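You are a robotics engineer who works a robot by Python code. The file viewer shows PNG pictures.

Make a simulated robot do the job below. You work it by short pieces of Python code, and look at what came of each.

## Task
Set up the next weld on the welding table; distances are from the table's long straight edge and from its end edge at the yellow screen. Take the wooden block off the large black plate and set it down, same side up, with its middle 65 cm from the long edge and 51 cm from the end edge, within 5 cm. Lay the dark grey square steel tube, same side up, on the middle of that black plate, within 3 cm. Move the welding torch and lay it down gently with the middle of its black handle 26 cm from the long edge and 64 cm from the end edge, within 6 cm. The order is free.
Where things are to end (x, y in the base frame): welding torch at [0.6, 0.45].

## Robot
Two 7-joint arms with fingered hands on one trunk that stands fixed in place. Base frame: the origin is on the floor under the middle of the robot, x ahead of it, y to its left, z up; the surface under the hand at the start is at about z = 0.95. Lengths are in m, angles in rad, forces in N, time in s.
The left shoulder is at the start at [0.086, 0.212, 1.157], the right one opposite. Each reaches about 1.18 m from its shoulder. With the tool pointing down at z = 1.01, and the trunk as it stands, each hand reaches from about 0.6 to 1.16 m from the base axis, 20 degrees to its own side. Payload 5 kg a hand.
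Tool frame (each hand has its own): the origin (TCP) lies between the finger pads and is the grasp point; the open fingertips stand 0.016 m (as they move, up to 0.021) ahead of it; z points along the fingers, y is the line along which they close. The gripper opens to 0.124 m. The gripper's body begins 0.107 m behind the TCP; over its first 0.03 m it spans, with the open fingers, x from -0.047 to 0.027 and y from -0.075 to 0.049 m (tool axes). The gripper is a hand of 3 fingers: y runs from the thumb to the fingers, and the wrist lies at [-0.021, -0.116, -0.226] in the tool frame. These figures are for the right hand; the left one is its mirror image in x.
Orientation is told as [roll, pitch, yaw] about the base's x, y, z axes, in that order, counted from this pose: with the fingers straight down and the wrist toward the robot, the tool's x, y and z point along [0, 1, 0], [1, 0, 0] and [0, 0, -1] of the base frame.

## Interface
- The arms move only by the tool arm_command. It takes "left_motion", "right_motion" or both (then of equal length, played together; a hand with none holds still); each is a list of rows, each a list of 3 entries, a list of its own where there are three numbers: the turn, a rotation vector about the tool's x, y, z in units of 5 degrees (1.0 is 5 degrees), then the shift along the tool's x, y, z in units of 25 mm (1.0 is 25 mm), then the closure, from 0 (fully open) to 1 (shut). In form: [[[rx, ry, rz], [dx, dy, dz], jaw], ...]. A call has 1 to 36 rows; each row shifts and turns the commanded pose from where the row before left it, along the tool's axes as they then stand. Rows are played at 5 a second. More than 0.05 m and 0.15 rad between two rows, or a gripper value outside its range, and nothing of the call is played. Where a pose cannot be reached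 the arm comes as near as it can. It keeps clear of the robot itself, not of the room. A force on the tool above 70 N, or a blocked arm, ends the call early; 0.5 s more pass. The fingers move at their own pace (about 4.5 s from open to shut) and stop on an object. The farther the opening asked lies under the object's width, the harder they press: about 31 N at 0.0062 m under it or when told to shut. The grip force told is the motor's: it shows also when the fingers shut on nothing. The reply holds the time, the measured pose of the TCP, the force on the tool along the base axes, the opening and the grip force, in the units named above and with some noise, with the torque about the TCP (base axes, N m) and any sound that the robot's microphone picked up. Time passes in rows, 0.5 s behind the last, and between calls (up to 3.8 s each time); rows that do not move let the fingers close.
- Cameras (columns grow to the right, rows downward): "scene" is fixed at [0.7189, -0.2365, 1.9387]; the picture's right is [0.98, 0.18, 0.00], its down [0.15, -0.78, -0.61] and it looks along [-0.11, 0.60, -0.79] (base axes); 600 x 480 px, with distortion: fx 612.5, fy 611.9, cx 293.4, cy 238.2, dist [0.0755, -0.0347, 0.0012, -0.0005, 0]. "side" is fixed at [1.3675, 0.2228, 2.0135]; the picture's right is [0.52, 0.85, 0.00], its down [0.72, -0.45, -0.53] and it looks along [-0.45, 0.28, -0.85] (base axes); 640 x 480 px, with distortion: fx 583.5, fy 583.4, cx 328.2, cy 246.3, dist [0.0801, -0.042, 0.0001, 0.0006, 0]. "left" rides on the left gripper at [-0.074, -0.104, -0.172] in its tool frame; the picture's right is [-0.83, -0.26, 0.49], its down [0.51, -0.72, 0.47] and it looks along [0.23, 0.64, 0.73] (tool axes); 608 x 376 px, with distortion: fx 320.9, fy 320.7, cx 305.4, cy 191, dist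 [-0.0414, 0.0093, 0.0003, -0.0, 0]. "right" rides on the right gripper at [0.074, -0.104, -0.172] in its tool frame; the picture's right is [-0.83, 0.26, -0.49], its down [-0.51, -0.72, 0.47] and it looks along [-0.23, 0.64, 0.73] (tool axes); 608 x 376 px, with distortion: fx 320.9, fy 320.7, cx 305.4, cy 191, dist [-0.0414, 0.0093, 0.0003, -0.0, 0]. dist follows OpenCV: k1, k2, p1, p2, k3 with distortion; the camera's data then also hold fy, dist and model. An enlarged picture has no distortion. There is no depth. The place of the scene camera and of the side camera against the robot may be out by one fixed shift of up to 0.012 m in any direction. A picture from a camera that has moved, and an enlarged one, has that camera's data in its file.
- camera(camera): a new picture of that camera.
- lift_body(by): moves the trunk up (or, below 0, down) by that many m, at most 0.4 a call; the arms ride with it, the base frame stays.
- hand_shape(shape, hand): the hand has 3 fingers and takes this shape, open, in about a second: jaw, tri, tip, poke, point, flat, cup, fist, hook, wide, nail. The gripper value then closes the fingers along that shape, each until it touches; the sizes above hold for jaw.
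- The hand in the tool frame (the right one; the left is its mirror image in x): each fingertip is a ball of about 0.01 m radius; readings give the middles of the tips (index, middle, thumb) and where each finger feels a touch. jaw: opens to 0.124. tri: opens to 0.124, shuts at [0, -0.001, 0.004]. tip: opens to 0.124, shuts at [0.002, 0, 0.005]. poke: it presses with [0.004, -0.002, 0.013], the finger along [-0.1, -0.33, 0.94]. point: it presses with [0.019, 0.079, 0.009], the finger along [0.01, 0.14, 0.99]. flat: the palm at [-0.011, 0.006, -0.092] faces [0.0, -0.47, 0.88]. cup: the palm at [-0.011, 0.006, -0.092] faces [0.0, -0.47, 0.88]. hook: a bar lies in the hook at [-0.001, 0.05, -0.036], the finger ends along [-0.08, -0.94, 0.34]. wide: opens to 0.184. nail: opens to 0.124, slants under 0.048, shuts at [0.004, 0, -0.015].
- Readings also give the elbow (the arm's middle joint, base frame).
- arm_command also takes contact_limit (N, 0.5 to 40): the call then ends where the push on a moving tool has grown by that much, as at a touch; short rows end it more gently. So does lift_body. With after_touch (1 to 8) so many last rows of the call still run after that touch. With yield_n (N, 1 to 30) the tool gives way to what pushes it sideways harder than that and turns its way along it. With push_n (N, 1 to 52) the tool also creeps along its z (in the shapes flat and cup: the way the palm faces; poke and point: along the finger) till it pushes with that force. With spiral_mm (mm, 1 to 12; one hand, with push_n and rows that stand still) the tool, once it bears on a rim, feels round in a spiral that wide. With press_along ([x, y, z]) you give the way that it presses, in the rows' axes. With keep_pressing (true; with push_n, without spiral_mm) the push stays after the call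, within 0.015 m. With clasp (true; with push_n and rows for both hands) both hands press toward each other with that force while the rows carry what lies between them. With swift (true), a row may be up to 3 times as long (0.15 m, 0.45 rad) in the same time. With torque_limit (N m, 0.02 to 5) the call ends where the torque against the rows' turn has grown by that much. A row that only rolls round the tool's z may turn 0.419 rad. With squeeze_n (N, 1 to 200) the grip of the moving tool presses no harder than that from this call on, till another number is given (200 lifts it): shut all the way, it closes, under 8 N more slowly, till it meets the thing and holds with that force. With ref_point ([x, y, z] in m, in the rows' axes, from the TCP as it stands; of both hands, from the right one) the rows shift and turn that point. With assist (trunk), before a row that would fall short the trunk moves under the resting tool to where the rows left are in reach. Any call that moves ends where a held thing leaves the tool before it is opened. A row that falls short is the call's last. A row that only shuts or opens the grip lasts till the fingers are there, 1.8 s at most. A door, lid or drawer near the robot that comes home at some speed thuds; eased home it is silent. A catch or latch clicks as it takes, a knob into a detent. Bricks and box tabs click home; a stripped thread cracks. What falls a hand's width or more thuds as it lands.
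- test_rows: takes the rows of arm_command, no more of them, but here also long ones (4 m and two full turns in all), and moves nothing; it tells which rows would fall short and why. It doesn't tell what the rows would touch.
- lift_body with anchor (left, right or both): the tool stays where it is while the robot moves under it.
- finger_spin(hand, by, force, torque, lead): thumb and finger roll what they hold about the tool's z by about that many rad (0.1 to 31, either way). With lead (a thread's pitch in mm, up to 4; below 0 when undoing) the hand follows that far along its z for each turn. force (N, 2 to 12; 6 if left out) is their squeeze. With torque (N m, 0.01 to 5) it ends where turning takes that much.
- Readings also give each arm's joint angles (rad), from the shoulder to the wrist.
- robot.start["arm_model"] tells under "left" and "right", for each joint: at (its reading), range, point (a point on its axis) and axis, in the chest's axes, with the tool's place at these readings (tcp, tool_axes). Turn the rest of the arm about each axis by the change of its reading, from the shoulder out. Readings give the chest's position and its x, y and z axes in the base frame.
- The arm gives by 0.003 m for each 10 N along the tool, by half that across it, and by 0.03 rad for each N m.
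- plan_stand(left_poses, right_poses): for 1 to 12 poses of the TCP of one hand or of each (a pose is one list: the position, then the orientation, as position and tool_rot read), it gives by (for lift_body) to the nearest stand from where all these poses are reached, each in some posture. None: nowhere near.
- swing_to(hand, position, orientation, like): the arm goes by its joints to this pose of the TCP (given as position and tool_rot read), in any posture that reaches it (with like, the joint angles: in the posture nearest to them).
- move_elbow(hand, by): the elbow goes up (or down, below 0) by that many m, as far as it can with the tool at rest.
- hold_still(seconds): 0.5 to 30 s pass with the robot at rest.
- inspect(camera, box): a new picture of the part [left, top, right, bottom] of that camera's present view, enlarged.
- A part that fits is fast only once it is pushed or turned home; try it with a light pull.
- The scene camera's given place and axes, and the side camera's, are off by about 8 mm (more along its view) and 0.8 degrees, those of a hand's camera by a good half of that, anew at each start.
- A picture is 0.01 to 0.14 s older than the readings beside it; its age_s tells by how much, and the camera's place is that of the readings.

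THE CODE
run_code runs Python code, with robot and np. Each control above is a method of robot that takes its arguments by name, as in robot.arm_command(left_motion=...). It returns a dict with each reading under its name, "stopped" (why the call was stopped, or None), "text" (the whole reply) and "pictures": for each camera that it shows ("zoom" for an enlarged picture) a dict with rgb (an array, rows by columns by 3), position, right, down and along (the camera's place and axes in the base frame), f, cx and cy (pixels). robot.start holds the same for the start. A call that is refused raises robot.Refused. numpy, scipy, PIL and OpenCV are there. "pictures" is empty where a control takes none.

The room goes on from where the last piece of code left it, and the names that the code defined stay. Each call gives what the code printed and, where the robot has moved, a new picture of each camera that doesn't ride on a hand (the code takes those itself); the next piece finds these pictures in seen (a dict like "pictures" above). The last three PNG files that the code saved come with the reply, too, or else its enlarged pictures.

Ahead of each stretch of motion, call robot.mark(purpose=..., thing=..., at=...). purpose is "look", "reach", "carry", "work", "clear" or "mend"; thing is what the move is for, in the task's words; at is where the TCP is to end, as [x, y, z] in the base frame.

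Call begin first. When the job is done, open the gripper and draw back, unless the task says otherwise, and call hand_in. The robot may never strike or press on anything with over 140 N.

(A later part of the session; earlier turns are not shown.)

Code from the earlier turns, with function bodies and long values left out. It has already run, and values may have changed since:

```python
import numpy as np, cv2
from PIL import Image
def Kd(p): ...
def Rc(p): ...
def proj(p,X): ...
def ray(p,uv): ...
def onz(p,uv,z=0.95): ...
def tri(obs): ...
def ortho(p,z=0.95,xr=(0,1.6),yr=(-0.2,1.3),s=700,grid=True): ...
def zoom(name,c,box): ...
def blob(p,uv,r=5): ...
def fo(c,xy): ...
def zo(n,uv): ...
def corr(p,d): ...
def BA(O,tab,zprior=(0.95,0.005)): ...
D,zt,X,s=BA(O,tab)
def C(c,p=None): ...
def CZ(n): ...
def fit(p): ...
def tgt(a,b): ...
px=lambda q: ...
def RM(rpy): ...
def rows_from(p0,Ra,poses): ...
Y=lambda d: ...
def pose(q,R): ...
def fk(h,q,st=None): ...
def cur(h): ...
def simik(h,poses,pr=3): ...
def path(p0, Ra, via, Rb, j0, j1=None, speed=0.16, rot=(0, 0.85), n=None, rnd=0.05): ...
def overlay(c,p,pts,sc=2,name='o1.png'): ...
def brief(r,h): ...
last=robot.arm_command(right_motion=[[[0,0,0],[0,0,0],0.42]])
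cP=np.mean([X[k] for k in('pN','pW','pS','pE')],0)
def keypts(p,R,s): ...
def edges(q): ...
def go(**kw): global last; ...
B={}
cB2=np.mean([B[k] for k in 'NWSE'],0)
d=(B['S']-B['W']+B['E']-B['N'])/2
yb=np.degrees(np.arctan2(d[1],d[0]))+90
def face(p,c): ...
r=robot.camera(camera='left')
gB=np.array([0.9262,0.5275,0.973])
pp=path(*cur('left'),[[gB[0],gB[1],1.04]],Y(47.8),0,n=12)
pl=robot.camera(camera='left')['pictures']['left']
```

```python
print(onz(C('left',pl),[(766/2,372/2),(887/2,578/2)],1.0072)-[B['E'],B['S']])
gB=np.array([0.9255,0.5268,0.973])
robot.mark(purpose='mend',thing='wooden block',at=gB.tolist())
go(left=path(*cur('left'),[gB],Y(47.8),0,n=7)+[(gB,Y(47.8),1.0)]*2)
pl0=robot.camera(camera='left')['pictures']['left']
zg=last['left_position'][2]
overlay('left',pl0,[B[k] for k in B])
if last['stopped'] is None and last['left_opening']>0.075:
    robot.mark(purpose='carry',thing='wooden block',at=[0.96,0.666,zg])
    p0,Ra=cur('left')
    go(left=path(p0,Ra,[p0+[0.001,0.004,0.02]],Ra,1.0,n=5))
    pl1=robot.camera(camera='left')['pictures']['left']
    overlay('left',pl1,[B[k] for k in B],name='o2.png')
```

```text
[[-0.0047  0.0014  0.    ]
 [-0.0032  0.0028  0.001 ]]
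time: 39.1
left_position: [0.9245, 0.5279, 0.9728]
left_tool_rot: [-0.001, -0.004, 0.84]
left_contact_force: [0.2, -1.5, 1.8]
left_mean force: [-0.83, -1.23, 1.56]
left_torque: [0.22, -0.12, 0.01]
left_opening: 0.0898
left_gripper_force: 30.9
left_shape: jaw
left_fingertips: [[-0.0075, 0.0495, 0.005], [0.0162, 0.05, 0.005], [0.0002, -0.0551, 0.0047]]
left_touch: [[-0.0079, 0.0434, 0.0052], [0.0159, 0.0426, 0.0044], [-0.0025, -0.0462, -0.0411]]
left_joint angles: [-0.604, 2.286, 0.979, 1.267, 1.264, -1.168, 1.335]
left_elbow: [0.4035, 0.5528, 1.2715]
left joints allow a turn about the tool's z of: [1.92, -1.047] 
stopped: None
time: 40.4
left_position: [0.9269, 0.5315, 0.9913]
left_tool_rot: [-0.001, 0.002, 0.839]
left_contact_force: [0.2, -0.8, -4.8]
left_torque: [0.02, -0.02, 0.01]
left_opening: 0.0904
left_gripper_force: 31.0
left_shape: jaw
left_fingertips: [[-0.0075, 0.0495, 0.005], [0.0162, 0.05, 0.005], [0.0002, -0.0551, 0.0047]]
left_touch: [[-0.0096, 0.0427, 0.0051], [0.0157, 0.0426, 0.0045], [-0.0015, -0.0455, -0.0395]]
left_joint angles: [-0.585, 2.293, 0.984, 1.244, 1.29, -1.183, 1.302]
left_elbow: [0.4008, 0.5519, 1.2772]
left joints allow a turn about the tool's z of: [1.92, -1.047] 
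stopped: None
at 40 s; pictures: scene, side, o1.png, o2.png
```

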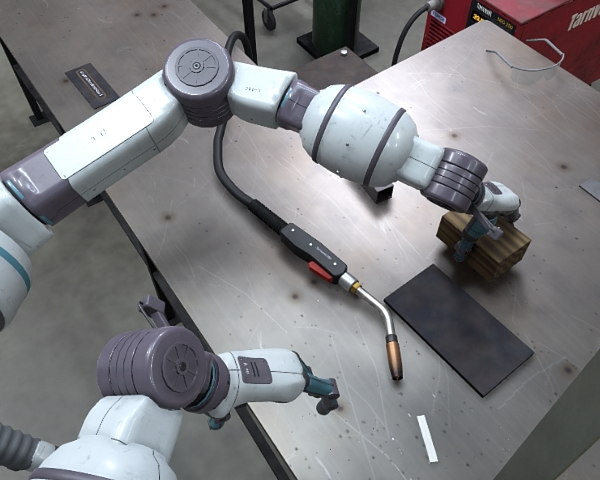

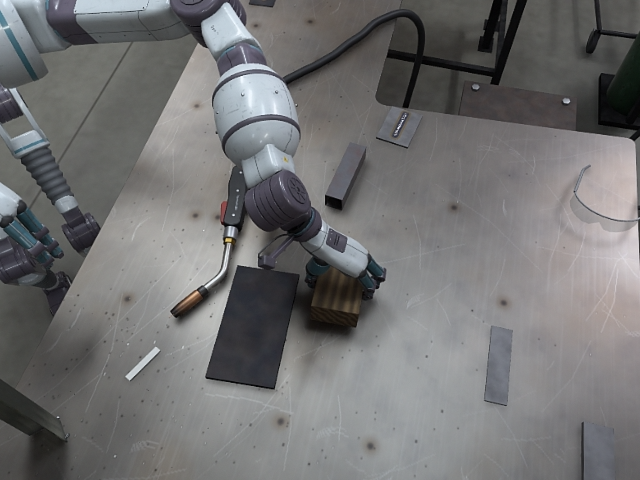

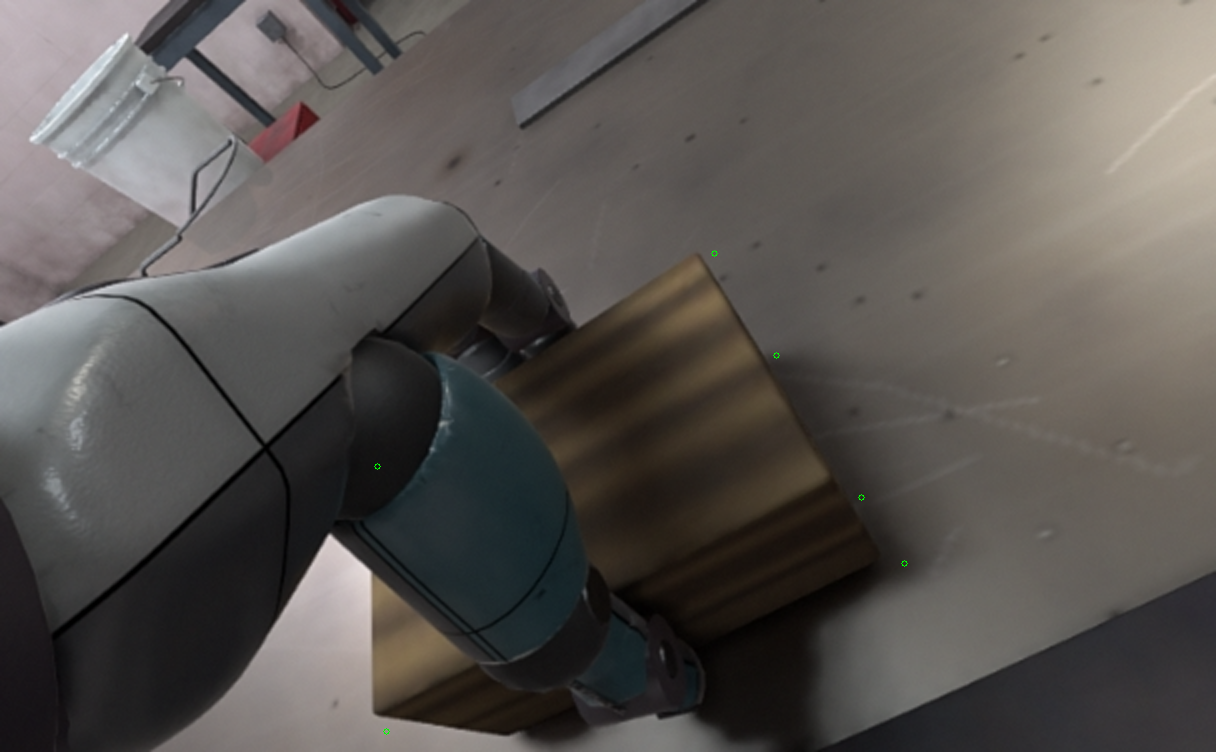

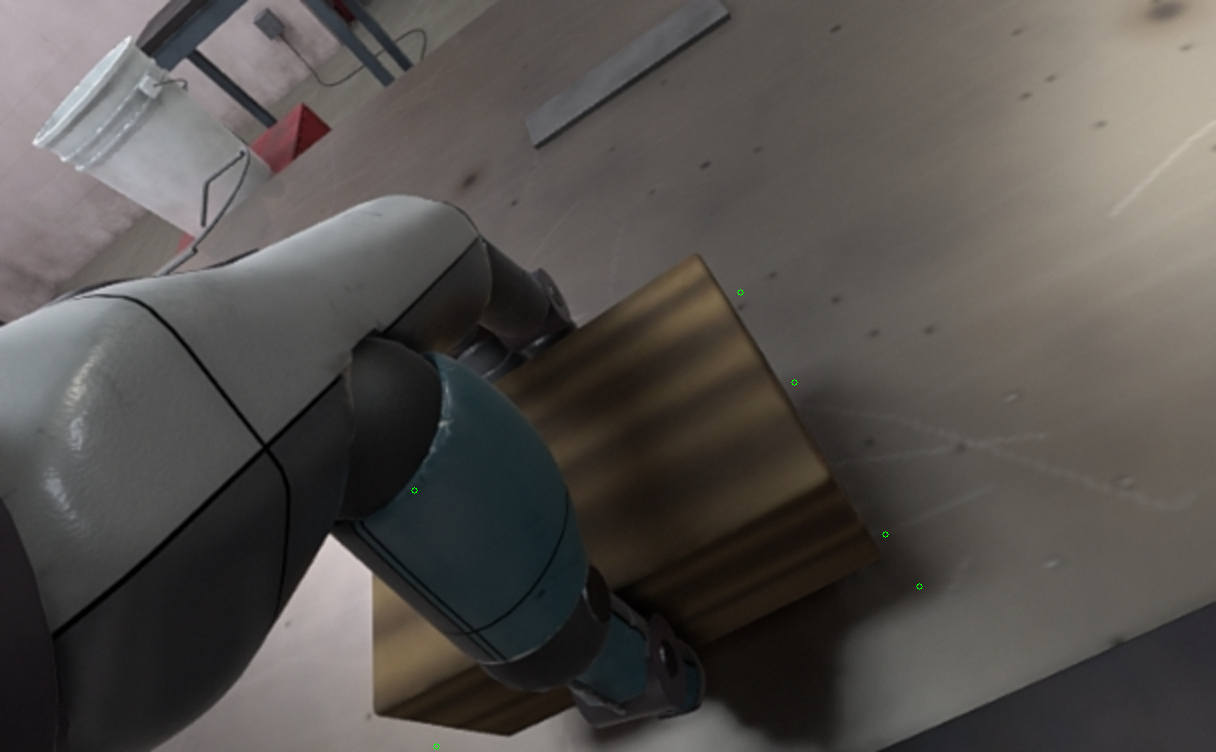

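```python
eB=np.array([0.9585,0.668,0.9728])
robot.mark(purpose='carry',thing='wooden block',at=eB.tolist())
p0,Ra=cur('left')
pp=path(p0,Ra,[eB+[0,0,.021],eB+[0,0,.009]],Ra,1.0,speed=0.055)
go(left=pp)
if last['stopped'] is None and last['left_opening']>0.07:
    p0,Ra=cur('left')
    go(left=path(p0,Ra,[[p0[0],p0[1],0.9695]],Ra,1.0,n=6),contact_limit=6)
pl=robot.camera(camera='left')['pictures']['left']
overlay('left',pl,[X['A']])
```

```text
time: 43.7
left_position: [0.9573, 0.6671, 0.9838]
left_tool_rot: [-0.001, 0.003, 0.839]
left_contact_force: [-0.2, -0.2, -3.7]
left_torque: [-0.01, 0.0, 0.0]
left_opening: 0.0902
left_gripper_force: 31.6
left_shape: jaw
left_fingertips: [[-0.0086, 0.0487, 0.0054], [0.015, 0.0497, 0.0058], [0.0002, -0.0551, 0.0047]]
left_touch: [[-0.0094, 0.0431, 0.0049], [0.0151, 0.0425, 0.0053], [-0.0011, -0.0452, -0.0411]]
left_joint angles: [-0.698, 2.327, 1.009, 0.841, 1.436, -1.042, 0.955]
left_elbow: [0.4279, 0.5391, 1.2438]
left joints allow a turn about the tool's z of: [1.047, -0.698] 
stopped: None
time: 45.6
left_position: [0.9602, 0.6684, 0.9728]
left_tool_rot: [0.006, -0.008, 0.84]
left_contact_force: [0.4, 0.8, -1.4]
left_torque: [0.13, -0.06, -0.01]
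left_opening: 0.0893
left_gripper_force: 30.8
left_shape: jaw
left_fingertips: [[-0.0086, 0.0487, 0.0054], [0.0146, 0.0484, 0.0055], [0.0004, -0.0558, 0.0046]]
left_touch: [[-0.0092, 0.0431, 0.0049], [0.0148, 0.0428, 0.0051], [-0.0022, -0.0465, -0.0388]]
left_joint angles: [-0.707, 2.328, 1.0, 0.846, 1.424, -1.025, 0.97]
left_elbow: [0.4276, 0.5401, 1.2387]
left joints allow a turn about the tool's z of: [1.047, -0.698]
stopped in row 6 (left hand): the force on the tool changed by as much as was asked; the commanded pose now lies on the row's line, as far along as the tool got 
stopped: stopped in row 6 (left hand): the force on the tool changed by as much as was asked; the commanded pose now lies on the row's line, as far along as the tool got
at 46 s; pictures: scene, side, o1.png
```

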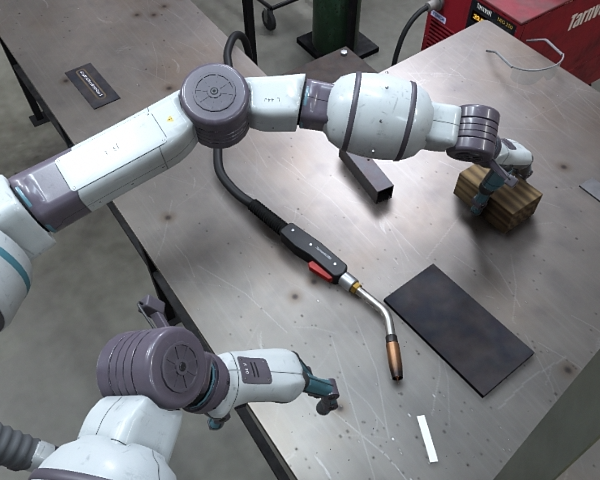

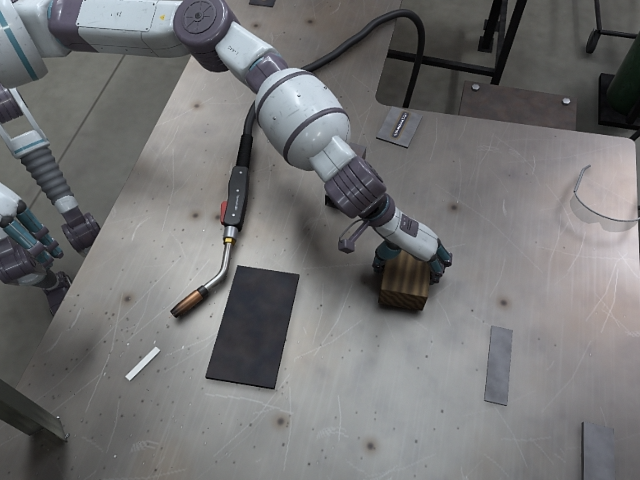

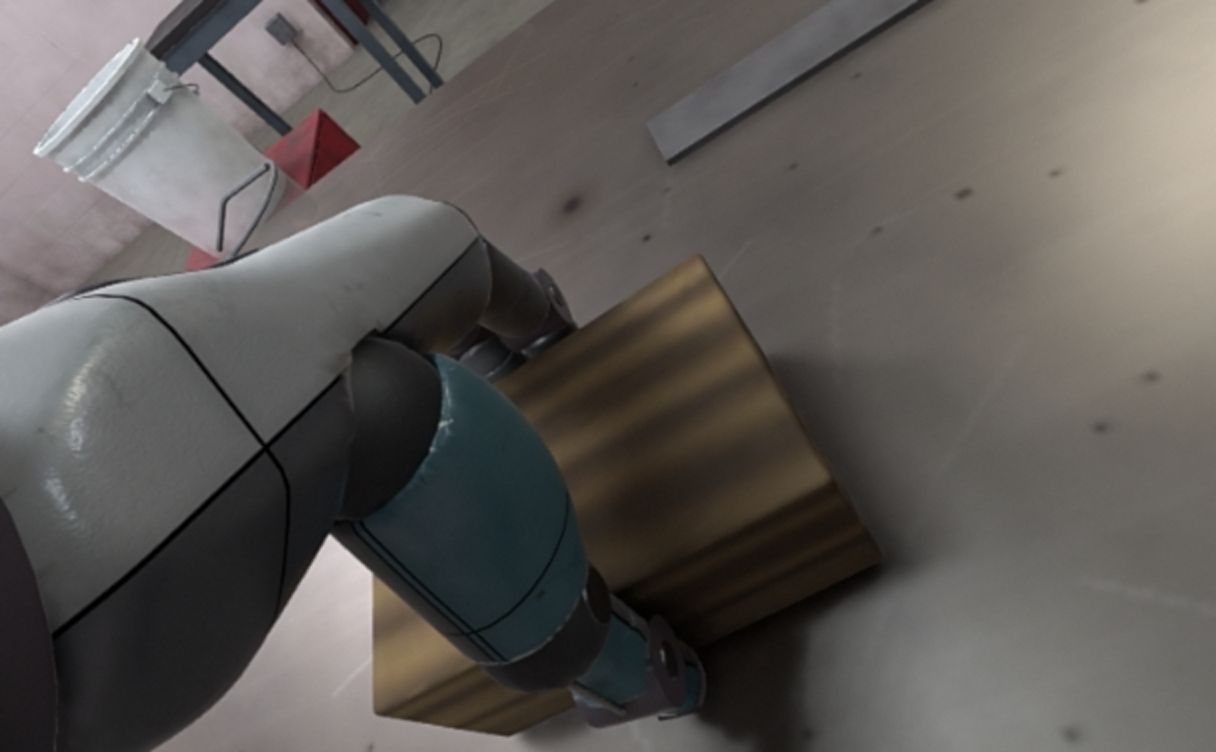

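```python
p0,Ra=cur('left')
robot.mark(purpose='clear',thing='wooden block',at=(p0+[0,0,.09]).tolist())
go(left=[(p0,Ra,0.0)])
if last['left_opening']>0.11:
    gU=np.array([0.6905,0.7005,0.970])
    p0,Ra=cur('left')
    pp=path(p0,Ra,[p0+[0,0,.105],[gU[0]+.005,gU[1],1.07],[gU[0],gU[1],1.03]],Y(37.7),0,speed=0.13,rot=(0.3,0.9),rnd=0.045)
    pp=[(p,R,0.38*np.clip((i-5)/6,0,1)) for i,(p,R,j) in enumerate(pp)]
    t=robot.test_rows(left_motion=rows_from(p0,Ra,pp))['text'];print(len(pp),t)
    if t.startswith('every'):
        robot.mark(purpose='reach',thing='dark grey square steel tube',at=gU.tolist())
        go(left=pp)
pl=robot.camera(camera='left')['pictures']['left']
overlay('left',pl,[X[k] for k in('tN','tW','tS','tE','tSb','tEb')])
```

```text
time: 47.7
left_position: [0.9583, 0.6667, 0.9734]
left_tool_rot: [0.003, 0.005, 0.839]
left_contact_force: [0.3, -1.0, 0.8]
left_mean force: [-0.07, -0.18, -0.21]
left_torque: [-0.02, -0.02, 0.01]
left_opening: 0.117
left_gripper_force: 0.1
left_shape: jaw
left_fingertips: [[-0.0081, 0.0714, 0.0046], [0.0144, 0.072, 0.0055], [0.0004, -0.0721, 0.0021]]
left_joint angles: [-0.71, 2.332, 1.007, 0.834, 1.44, -1.031, 0.956]
left_elbow: [0.4289, 0.5395, 1.2415]
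left joints allow a turn about the tool's z of: [1.047, -0.698] 
stopped: None
15 every row is in reach
left fingertips at the last pose, as now bent (base frame): [[0.751, 0.738, 1.025], [0.737, 0.757, 1.024], [0.633, 0.657, 1.027]]
time: 51.3
left_position: [0.6915, 0.7008, 1.0294]
left_tool_rot: [0.002, -0.006, 0.657]
left_contact_force: [0.3, 0.1, 0.8]
left_torque: [0.02, 0.0, -0.01]
left_opening: 0.0759
left_gripper_force: 0.1
left_shape: jaw
left_fingertips: [[-0.0093, 0.0468, 0.0048], [0.0148, 0.0487, 0.0051], [-0.0001, -0.049, 0.0037]]
left_joint angles: [-0.199, 1.651, 0.92, 1.679, 1.157, -1.276, 0.871]
left_elbow: [0.149, 0.6861, 1.1901]
left joints allow a turn about the tool's z of: [2.618, -2.793] 
stopped: None
at 51 s; pictures: scene, side, o1.png
```

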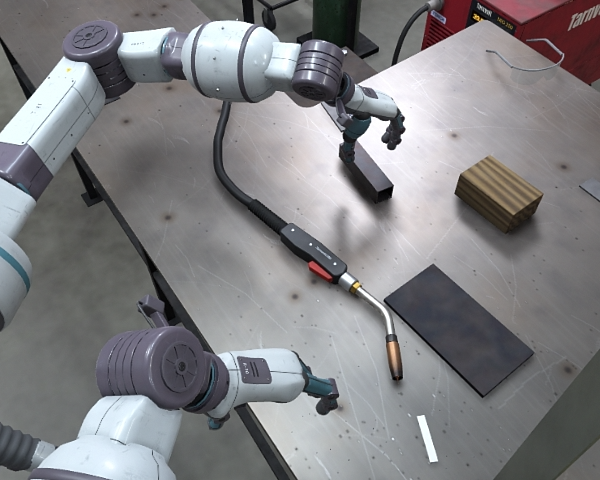

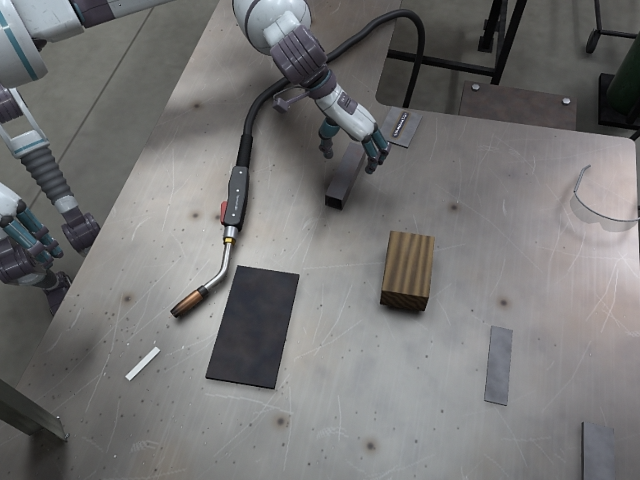

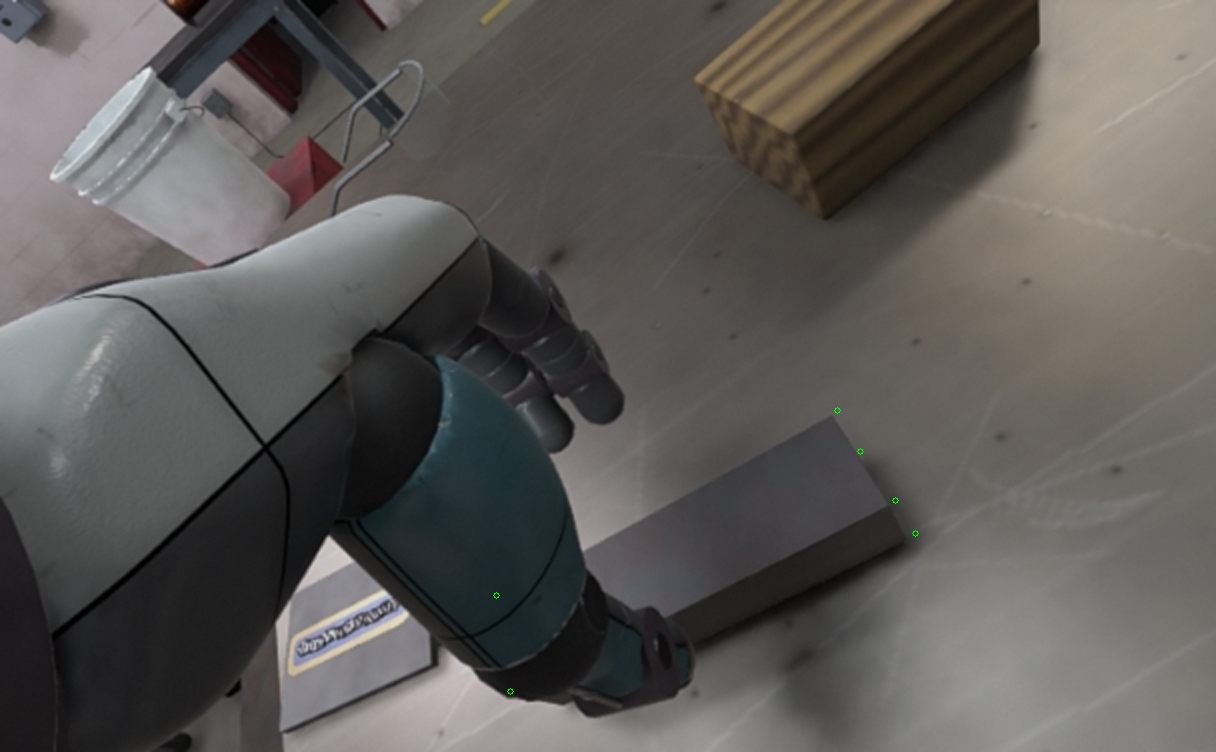

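```python
print(onz(C('left',pl),[(833/2,416/2),(888/2,505/2)],0.9865)-[X['tE'],X['tS']])
gU=np.array([0.692,0.6985,0.968])
robot.mark(purpose='reach',thing='dark grey square steel tube',at=gU.tolist())
go(left=path(*cur('left'),[gU],Y(37.7),0.38,n=7)+[(gU,Y(37.7),1.0)]*2)
pl0=robot.camera(camera='left')['pictures']['left']
zg=last['left_position'][2]
overlay('left',pl0,[X[k] for k in('tN','tW','tS','tE','tSb','tEb')])
if last['stopped'] is None and last['left_opening']>0.02:
    robot.mark(purpose='carry',thing='dark grey square steel tube',at=[0.9,0.358,zg+0.008])
    p0,Ra=cur('left')
    go(left=path(p0,Ra,[p0+[0.002,-0.003,0.022]],Ra,1.0,n=5))
    pl1=robot.camera(camera='left')['pictures']['left']
    overlay('left',pl1,[X['A']],name='o2.png')
```

```text
[[-0.003   0.0004  0.0008]
 [-0.0024  0.0017  0.0001]]
time: 55.7
left_position: [0.688, 0.6991, 0.9672]
left_tool_rot: [-0.002, 0.005, 0.657]
left_contact_force: [-0.6, -1.0, 0.4]
left_mean force: [-0.22, -0.36, 0.26]
left_torque: [-0.01, -0.01, -0.09]
left_opening: 0.0308
left_gripper_force: 31.2
left_shape: jaw
left_fingertips: [[-0.0073, 0.0233, 0.0052], [0.0164, 0.0233, 0.0044], [0.0009, -0.0313, 0.0027]]
left_touch: [[-0.0083, 0.0157, 0.0046], [0.016, 0.0158, 0.0052], [0.0001, -0.0244, 0.003]]
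left_joint angles: [-0.244, 1.634, 0.853, 1.698, 1.122, -1.183, 0.923]
left_elbow: [0.1455, 0.6881, 1.1795]
left joints allow a turn about the tool's z of: [3.316, -2.618] 
stopped: None
time: 57.0
left_position: [0.6923, 0.6962, 0.9892]
left_tool_rot: [-0.001, 0.006, 0.657]
left_contact_force: [0.2, -0.1, -3.1]
left_torque: [0.0, -0.02, 0.02]
left_opening: 0.0307
left_gripper_force: 30.8
left_shape: jaw
left_fingertips: [[-0.0073, 0.0233, 0.0052], [0.0164, 0.0233, 0.0044], [-0.0001, -0.0322, 0.0037]]
left_touch: [[-0.0081, 0.0164, 0.0052], [0.0165, 0.0164, 0.0056], [0.0002, -0.0234, 0.0032]]
left_joint angles: [-0.22, 1.648, 0.864, 1.691, 1.141, -1.215, 0.911]
left_elbow: [0.1491, 0.6878, 1.1864]
left joints allow a turn about the tool's z of: [3.316, -2.618] 
stopped: None
at 57 s; pictures: scene, side, o1.png, o2.png
```

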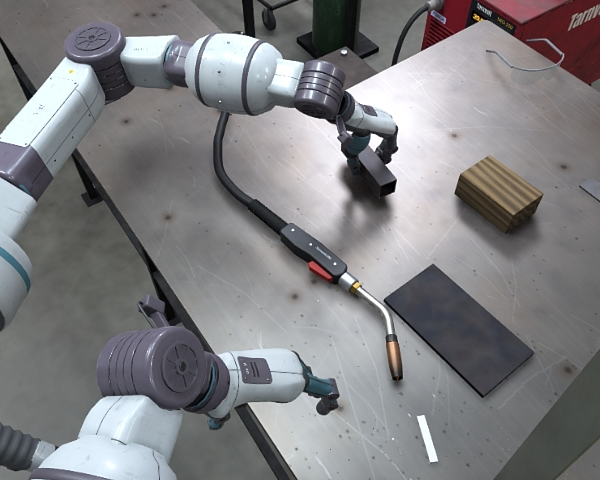

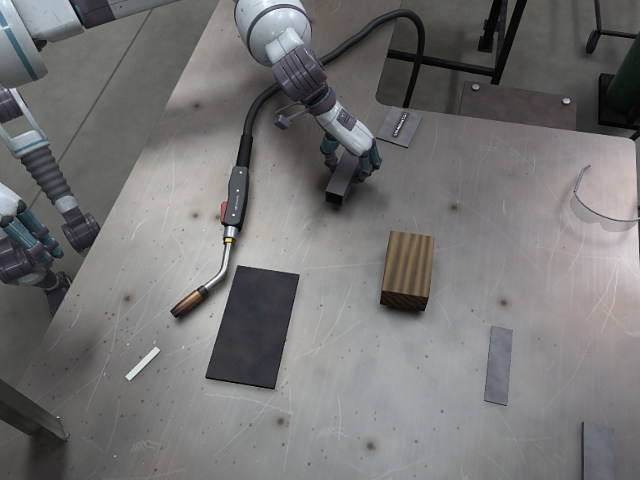

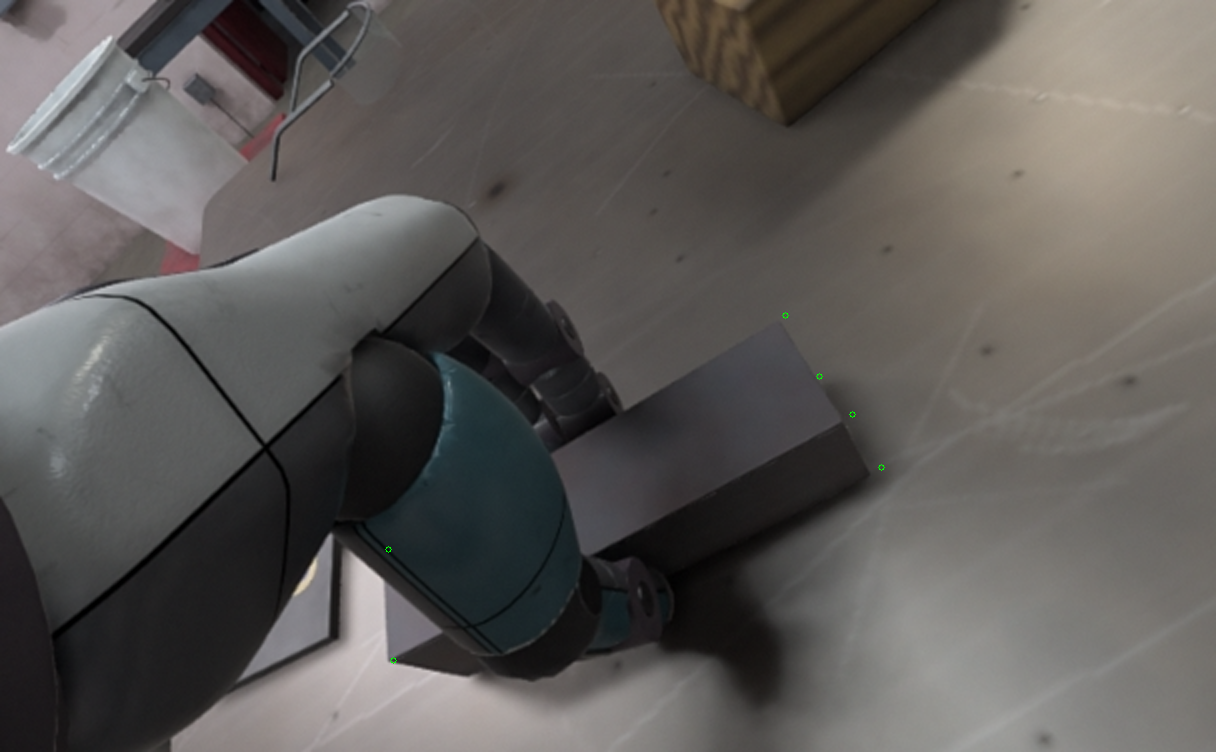

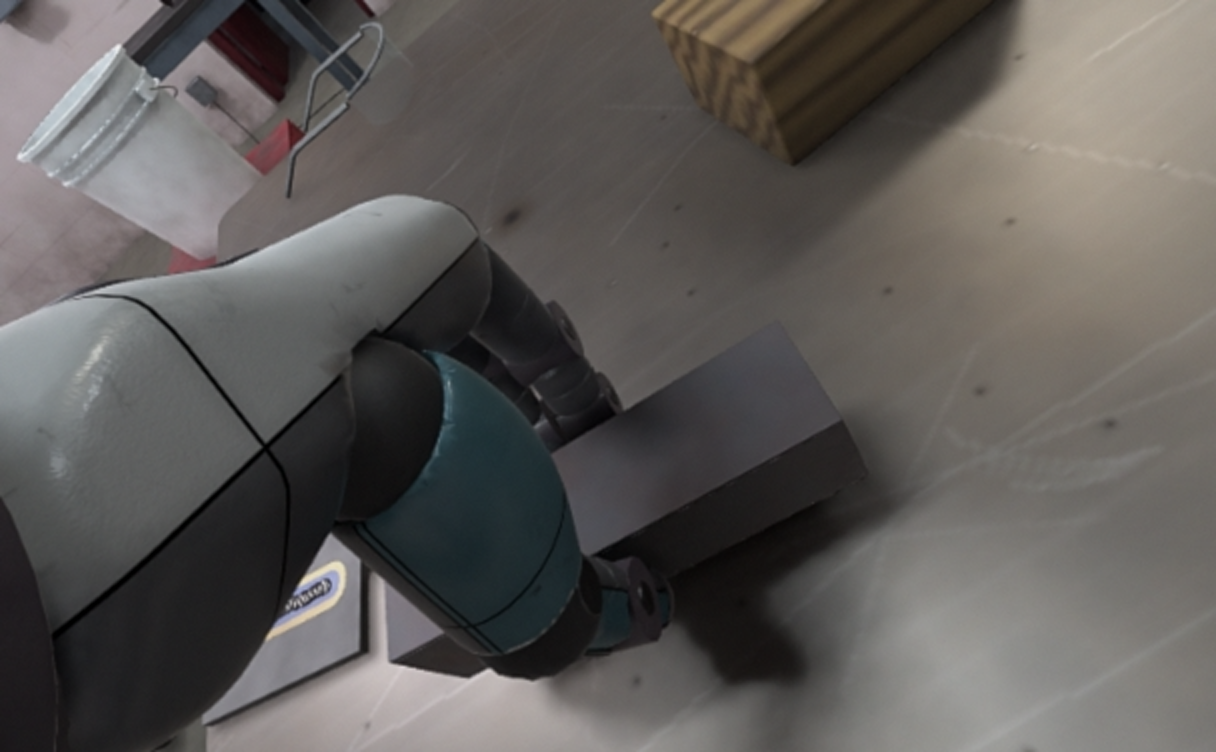

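```python
eU=np.array([0.8975,0.3595,0.9752])
robot.mark(purpose='carry',thing='dark grey square steel tube',at=eU.tolist())
p0,Ra=cur('left')
pp=path(p0,Ra,[p0+[.025,-.04,.014],eU+[-.002,.003,.028],eU+[0,0,.010]],Y(48.9),1.0,speed=0.08)
t=robot.test_rows(left_motion=rows_from(p0,Ra,pp))['text'];print(len(pp),t)
if t.startswith('every'):
    go(left=pp)
    if last['stopped'] is None and last['left_opening']>0.02:
        p0,Ra=cur('left')
        go(left=path(p0,Ra,[[p0[0],p0[1],0.972]],Ra,1.0,n=6),contact_limit=5)
pl=robot.camera(camera='left')['pictures']['left']
overlay('left',pl,[X[k] for k in('pS','pE','pW','pN')])
```

```text
26 every row is in reach
left fingertips at the last pose, as now bent (base frame): [[0.919, 0.371, 0.98], [0.901, 0.387, 0.98], [0.877, 0.336, 0.982]]
time: 62.7
left_position: [0.8978, 0.361, 0.9843]
left_tool_rot: [0.001, -0.005, 0.85]
left_contact_force: [0.4, 0.0, -4.3]
left_torque: [0.03, -0.01, -0.01]
left_opening: 0.0307
left_gripper_force: 30.9
left_shape: jaw
left_fingertips: [[-0.0073, 0.0233, 0.0052], [0.0164, 0.0233, 0.0044], [-0.0001, -0.0322, 0.0037]]
left_touch: [[-0.0079, 0.0161, 0.0049], [0.0161, 0.0161, 0.0051], [-0.0001, -0.0238, 0.0032]]
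left_joint angles: [-0.543, 2.412, 0.967, 1.496, 1.267, -1.316, 1.639]
left_elbow: [0.4309, 0.5087, 1.2995]
left joints allow a turn about the tool's z of: [2.618, -0.873] 
stopped: None
time: 64.4
left_position: [0.8982, 0.3599, 0.9769]
left_tool_rot: [-0.001, -0.005, 0.85]
left_contact_force: [0.9, 0.4, -2.4]
left_torque: [-0.02, 0.0, 0.03]
left_opening: 0.0307
left_gripper_force: 30.7
left_shape: jaw
left_fingertips: [[-0.0073, 0.0233, 0.0052], [0.0164, 0.0233, 0.0044], [0.0007, -0.0315, 0.0028]]
left_touch: [[-0.008, 0.0164, 0.0054], [0.0157, 0.0161, 0.0053], [0.0019, -0.0238, 0.0031]]
left_joint angles: [-0.559, 2.41, 0.979, 1.494, 1.257, -1.316, 1.644]
left_elbow: [0.4357, 0.5111, 1.2981]
left joints allow a turn about the tool's z of: [2.618, -0.873]
stopped in row 6 (left hand): the force on the tool changed by as much as was asked; the commanded pose now lies on the row's line, as far along as the tool got 
stopped: stopped in row 6 (left hand): the force on the tool changed by as much as was asked; the commanded pose now lies on the row's line, as far along as the tool got
at 64 s; pictures: scene, side, o1.png
```

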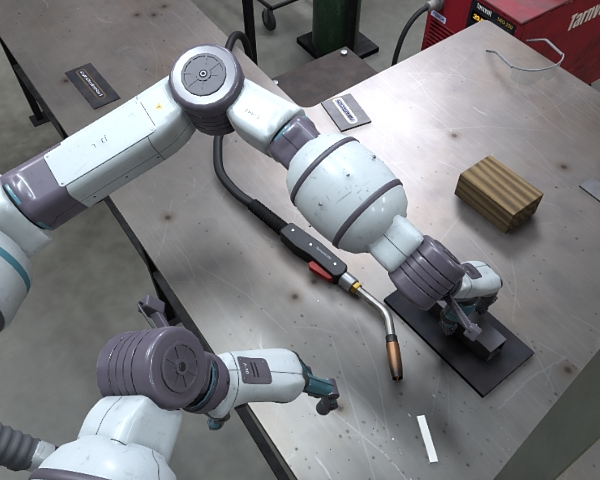

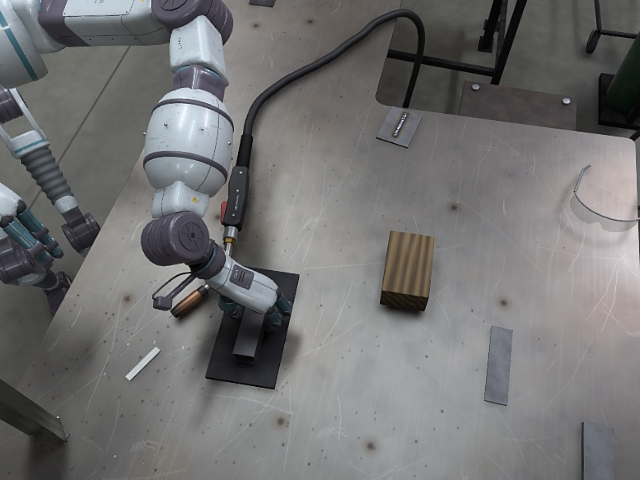

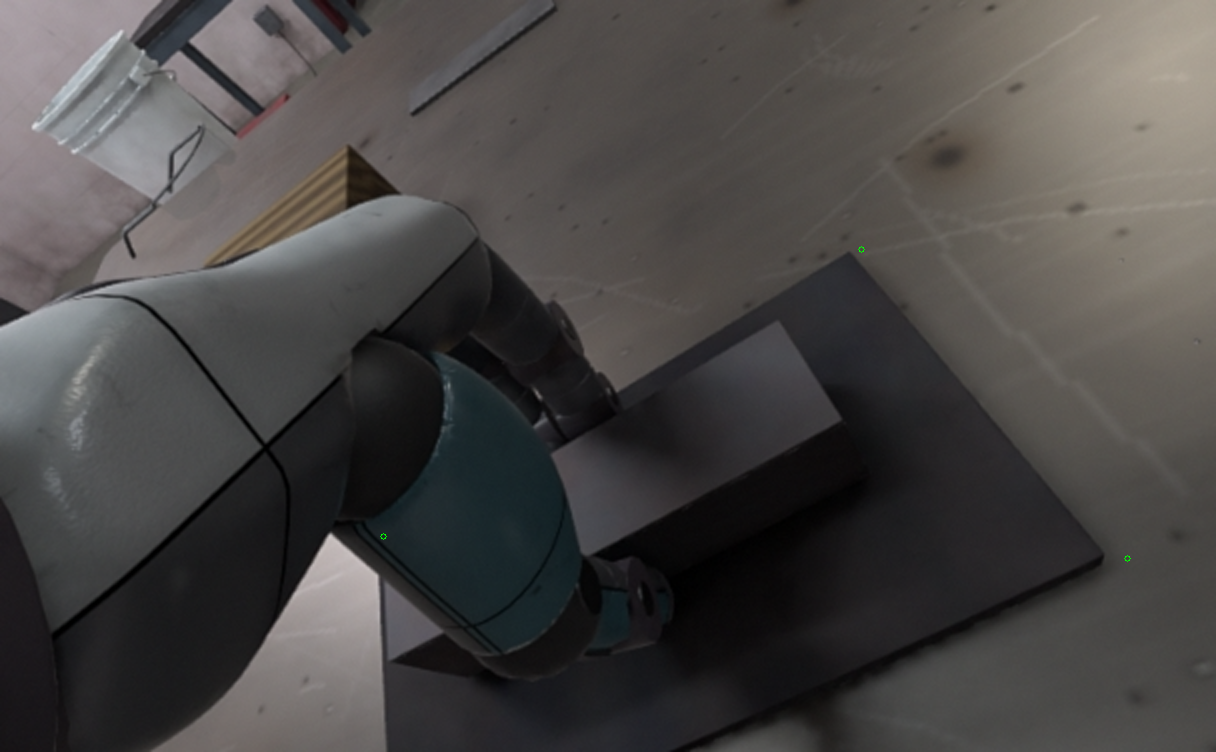

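```python
parkL=np.array([0.78,0.48,1.15])
robot.mark(purpose='clear',thing='dark grey square steel tube',at=parkL.tolist())
p0,Ra=cur('left')
go(left=[(p0,Ra,0.38)])
if last['left_opening']>0.06:
    p0,Ra=cur('left')
    pp=path(p0,Ra,[p0+[0,0,.10],parkL],Ra,0.38,0.0,n=11)
    go(left=pp)
Image.fromarray(zoom('side_f','side',[160,155,480,395])['rgb']).save('o1.png')
Image.fromarray(zoom('scene_f','scene',[250,140,580,404])['rgb']).save('o2.png')
```

```text
time: 66.1
left_position: [0.8982, 0.3599, 0.9769]
left_tool_rot: [-0.001, -0.005, 0.85]
left_contact_force: [-0.8, 0.4, 0.4]
left_mean force: [-0.1, 0.1, -0.2]
left_torque: [-0.02, -0.02, 0.01]
left_opening: 0.0749
left_gripper_force: 0.1
left_shape: jaw
left_fingertips: [[-0.0075, 0.0464, 0.0054], [0.016, 0.0482, 0.0057], [0.0, -0.0501, 0.0031]]
left_joint angles: [-0.559, 2.41, 0.977, 1.496, 1.255, -1.316, 1.644]
left_elbow: [0.4357, 0.5111, 1.2981]
left joints allow a turn about the tool's z of: [2.618, -0.873] 
stopped: None
time: 68.8
left_position: [0.7786, 0.4812, 1.149]
left_tool_rot: [-0.001, -0.005, 0.85]
left_contact_force: [0.4, -0.3, 0.4]
left_torque: [-0.02, 0.03, -0.02]
left_opening: 0.1181
left_gripper_force: 0.1
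left_shape: jaw
left_fingertips: [[-0.0092, 0.0696, 0.004], [0.0156, 0.0712, 0.005], [-0.0005, -0.0717, 0.0026]]
left_joint angles: [-0.23, 2.101, 0.993, 1.688, 1.306, -1.524, 1.393]
left_elbow: [0.2954, 0.6097, 1.33]
left joints allow a turn about the tool's z of: [2.967, -1.571] 
stopped: None
side_f {'position': array([1.3675, 0.2228, 2.0135]), 'right': array([0.5244, 0.8515, 0.    ]), 'down': array([ 0.7225, -0.445 , -0.5291]), 'along': array([-0.4505,  0.2774, -0.8486]), 'f': 1171.5, 'cx': 336.3, 'cy': 182.9, 'age_s': 0.045, 'rgb': (480, 640, 3)}
scene_f {'position': array([ 0.7189, -0.2365,  1.9387]), 'right': array([0.9829, 0.184 , 0.    ]), 'down': array([ 0.1457, -0.778 , -0.6111]), 'along': array([-0.1125,  0.6006, -0.7916]), 'f': 1114.7, 'cx': 82.2, 'cy': 178.5, 'age_s': 0.017, 'rgb': (479, 600, 3)}
at 69 s; pictures: scene, side, o1.png, o2.png
```

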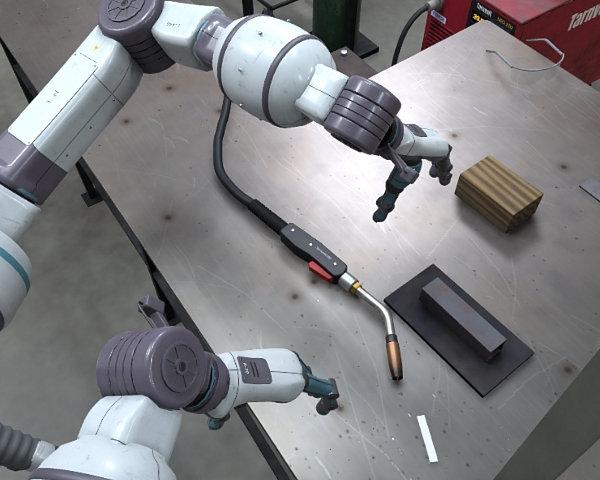

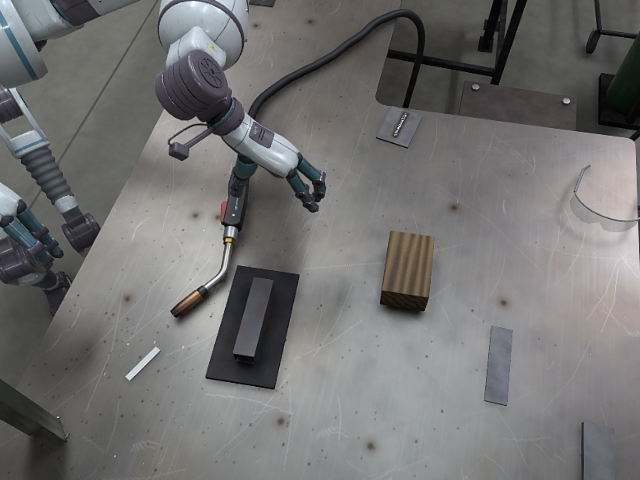

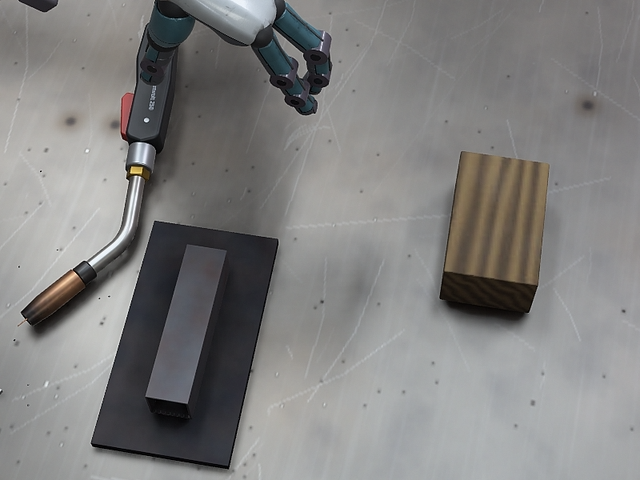

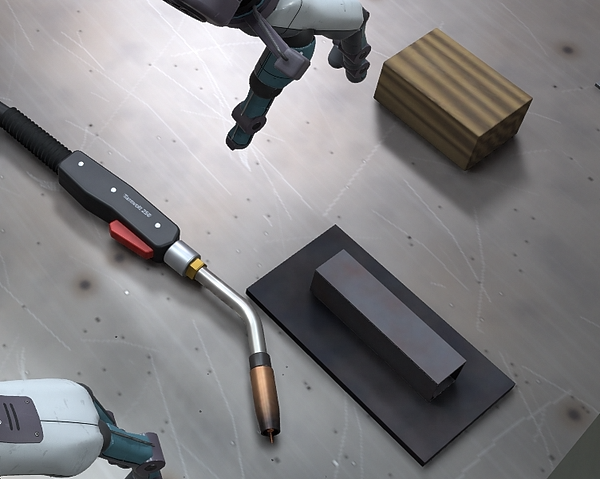

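```python
def mid(L): return np.mean([tri([(CZ('side_f'),a),(CZ('scene_f'),b)])[0] for a,b in L],0)
b=mid([((461,151),(384,62)),((550,163),(437,28)),((538,285),(532,97)),((444,270),(478,137))])
u=mid([((187,245),(315,269)),((227,250),(343,249)),((188,403),(466,361)),((145.5,397),(437,384))])
pc=mid([((154,221),(246,290)),((279,238),(335,224)),((229,466),(515,383)),((91,443),(423,462))])
h=onz(CZ('scene_f'),[(80.5,164),(157,225.5)],0.9803).mean(0)
print('block',b,edges(b));print('tube',u,'plate',pc,np.linalg.norm((u-pc)[:2]),'plate moved',np.linalg.norm((pc-cP)[:2]));print('torch',h,edges(h),np.linalg.norm(h[:2]-[.6,.45]))
```

```text
block [0.9663 0.6685 1.0076] (0.656, 0.508)
tube [0.9008 0.357  0.9946] plate [0.8973 0.356  0.9543] 0.003628462845474882 plate moved 0.0007895958855637112
torch [0.6173 0.4625 0.9803] (0.264, 0.663) 0.02136582120821263
at 69 s; pictures: none, as the robot has not moved
```

Request:
hand_in()

```text
Handed in.
```

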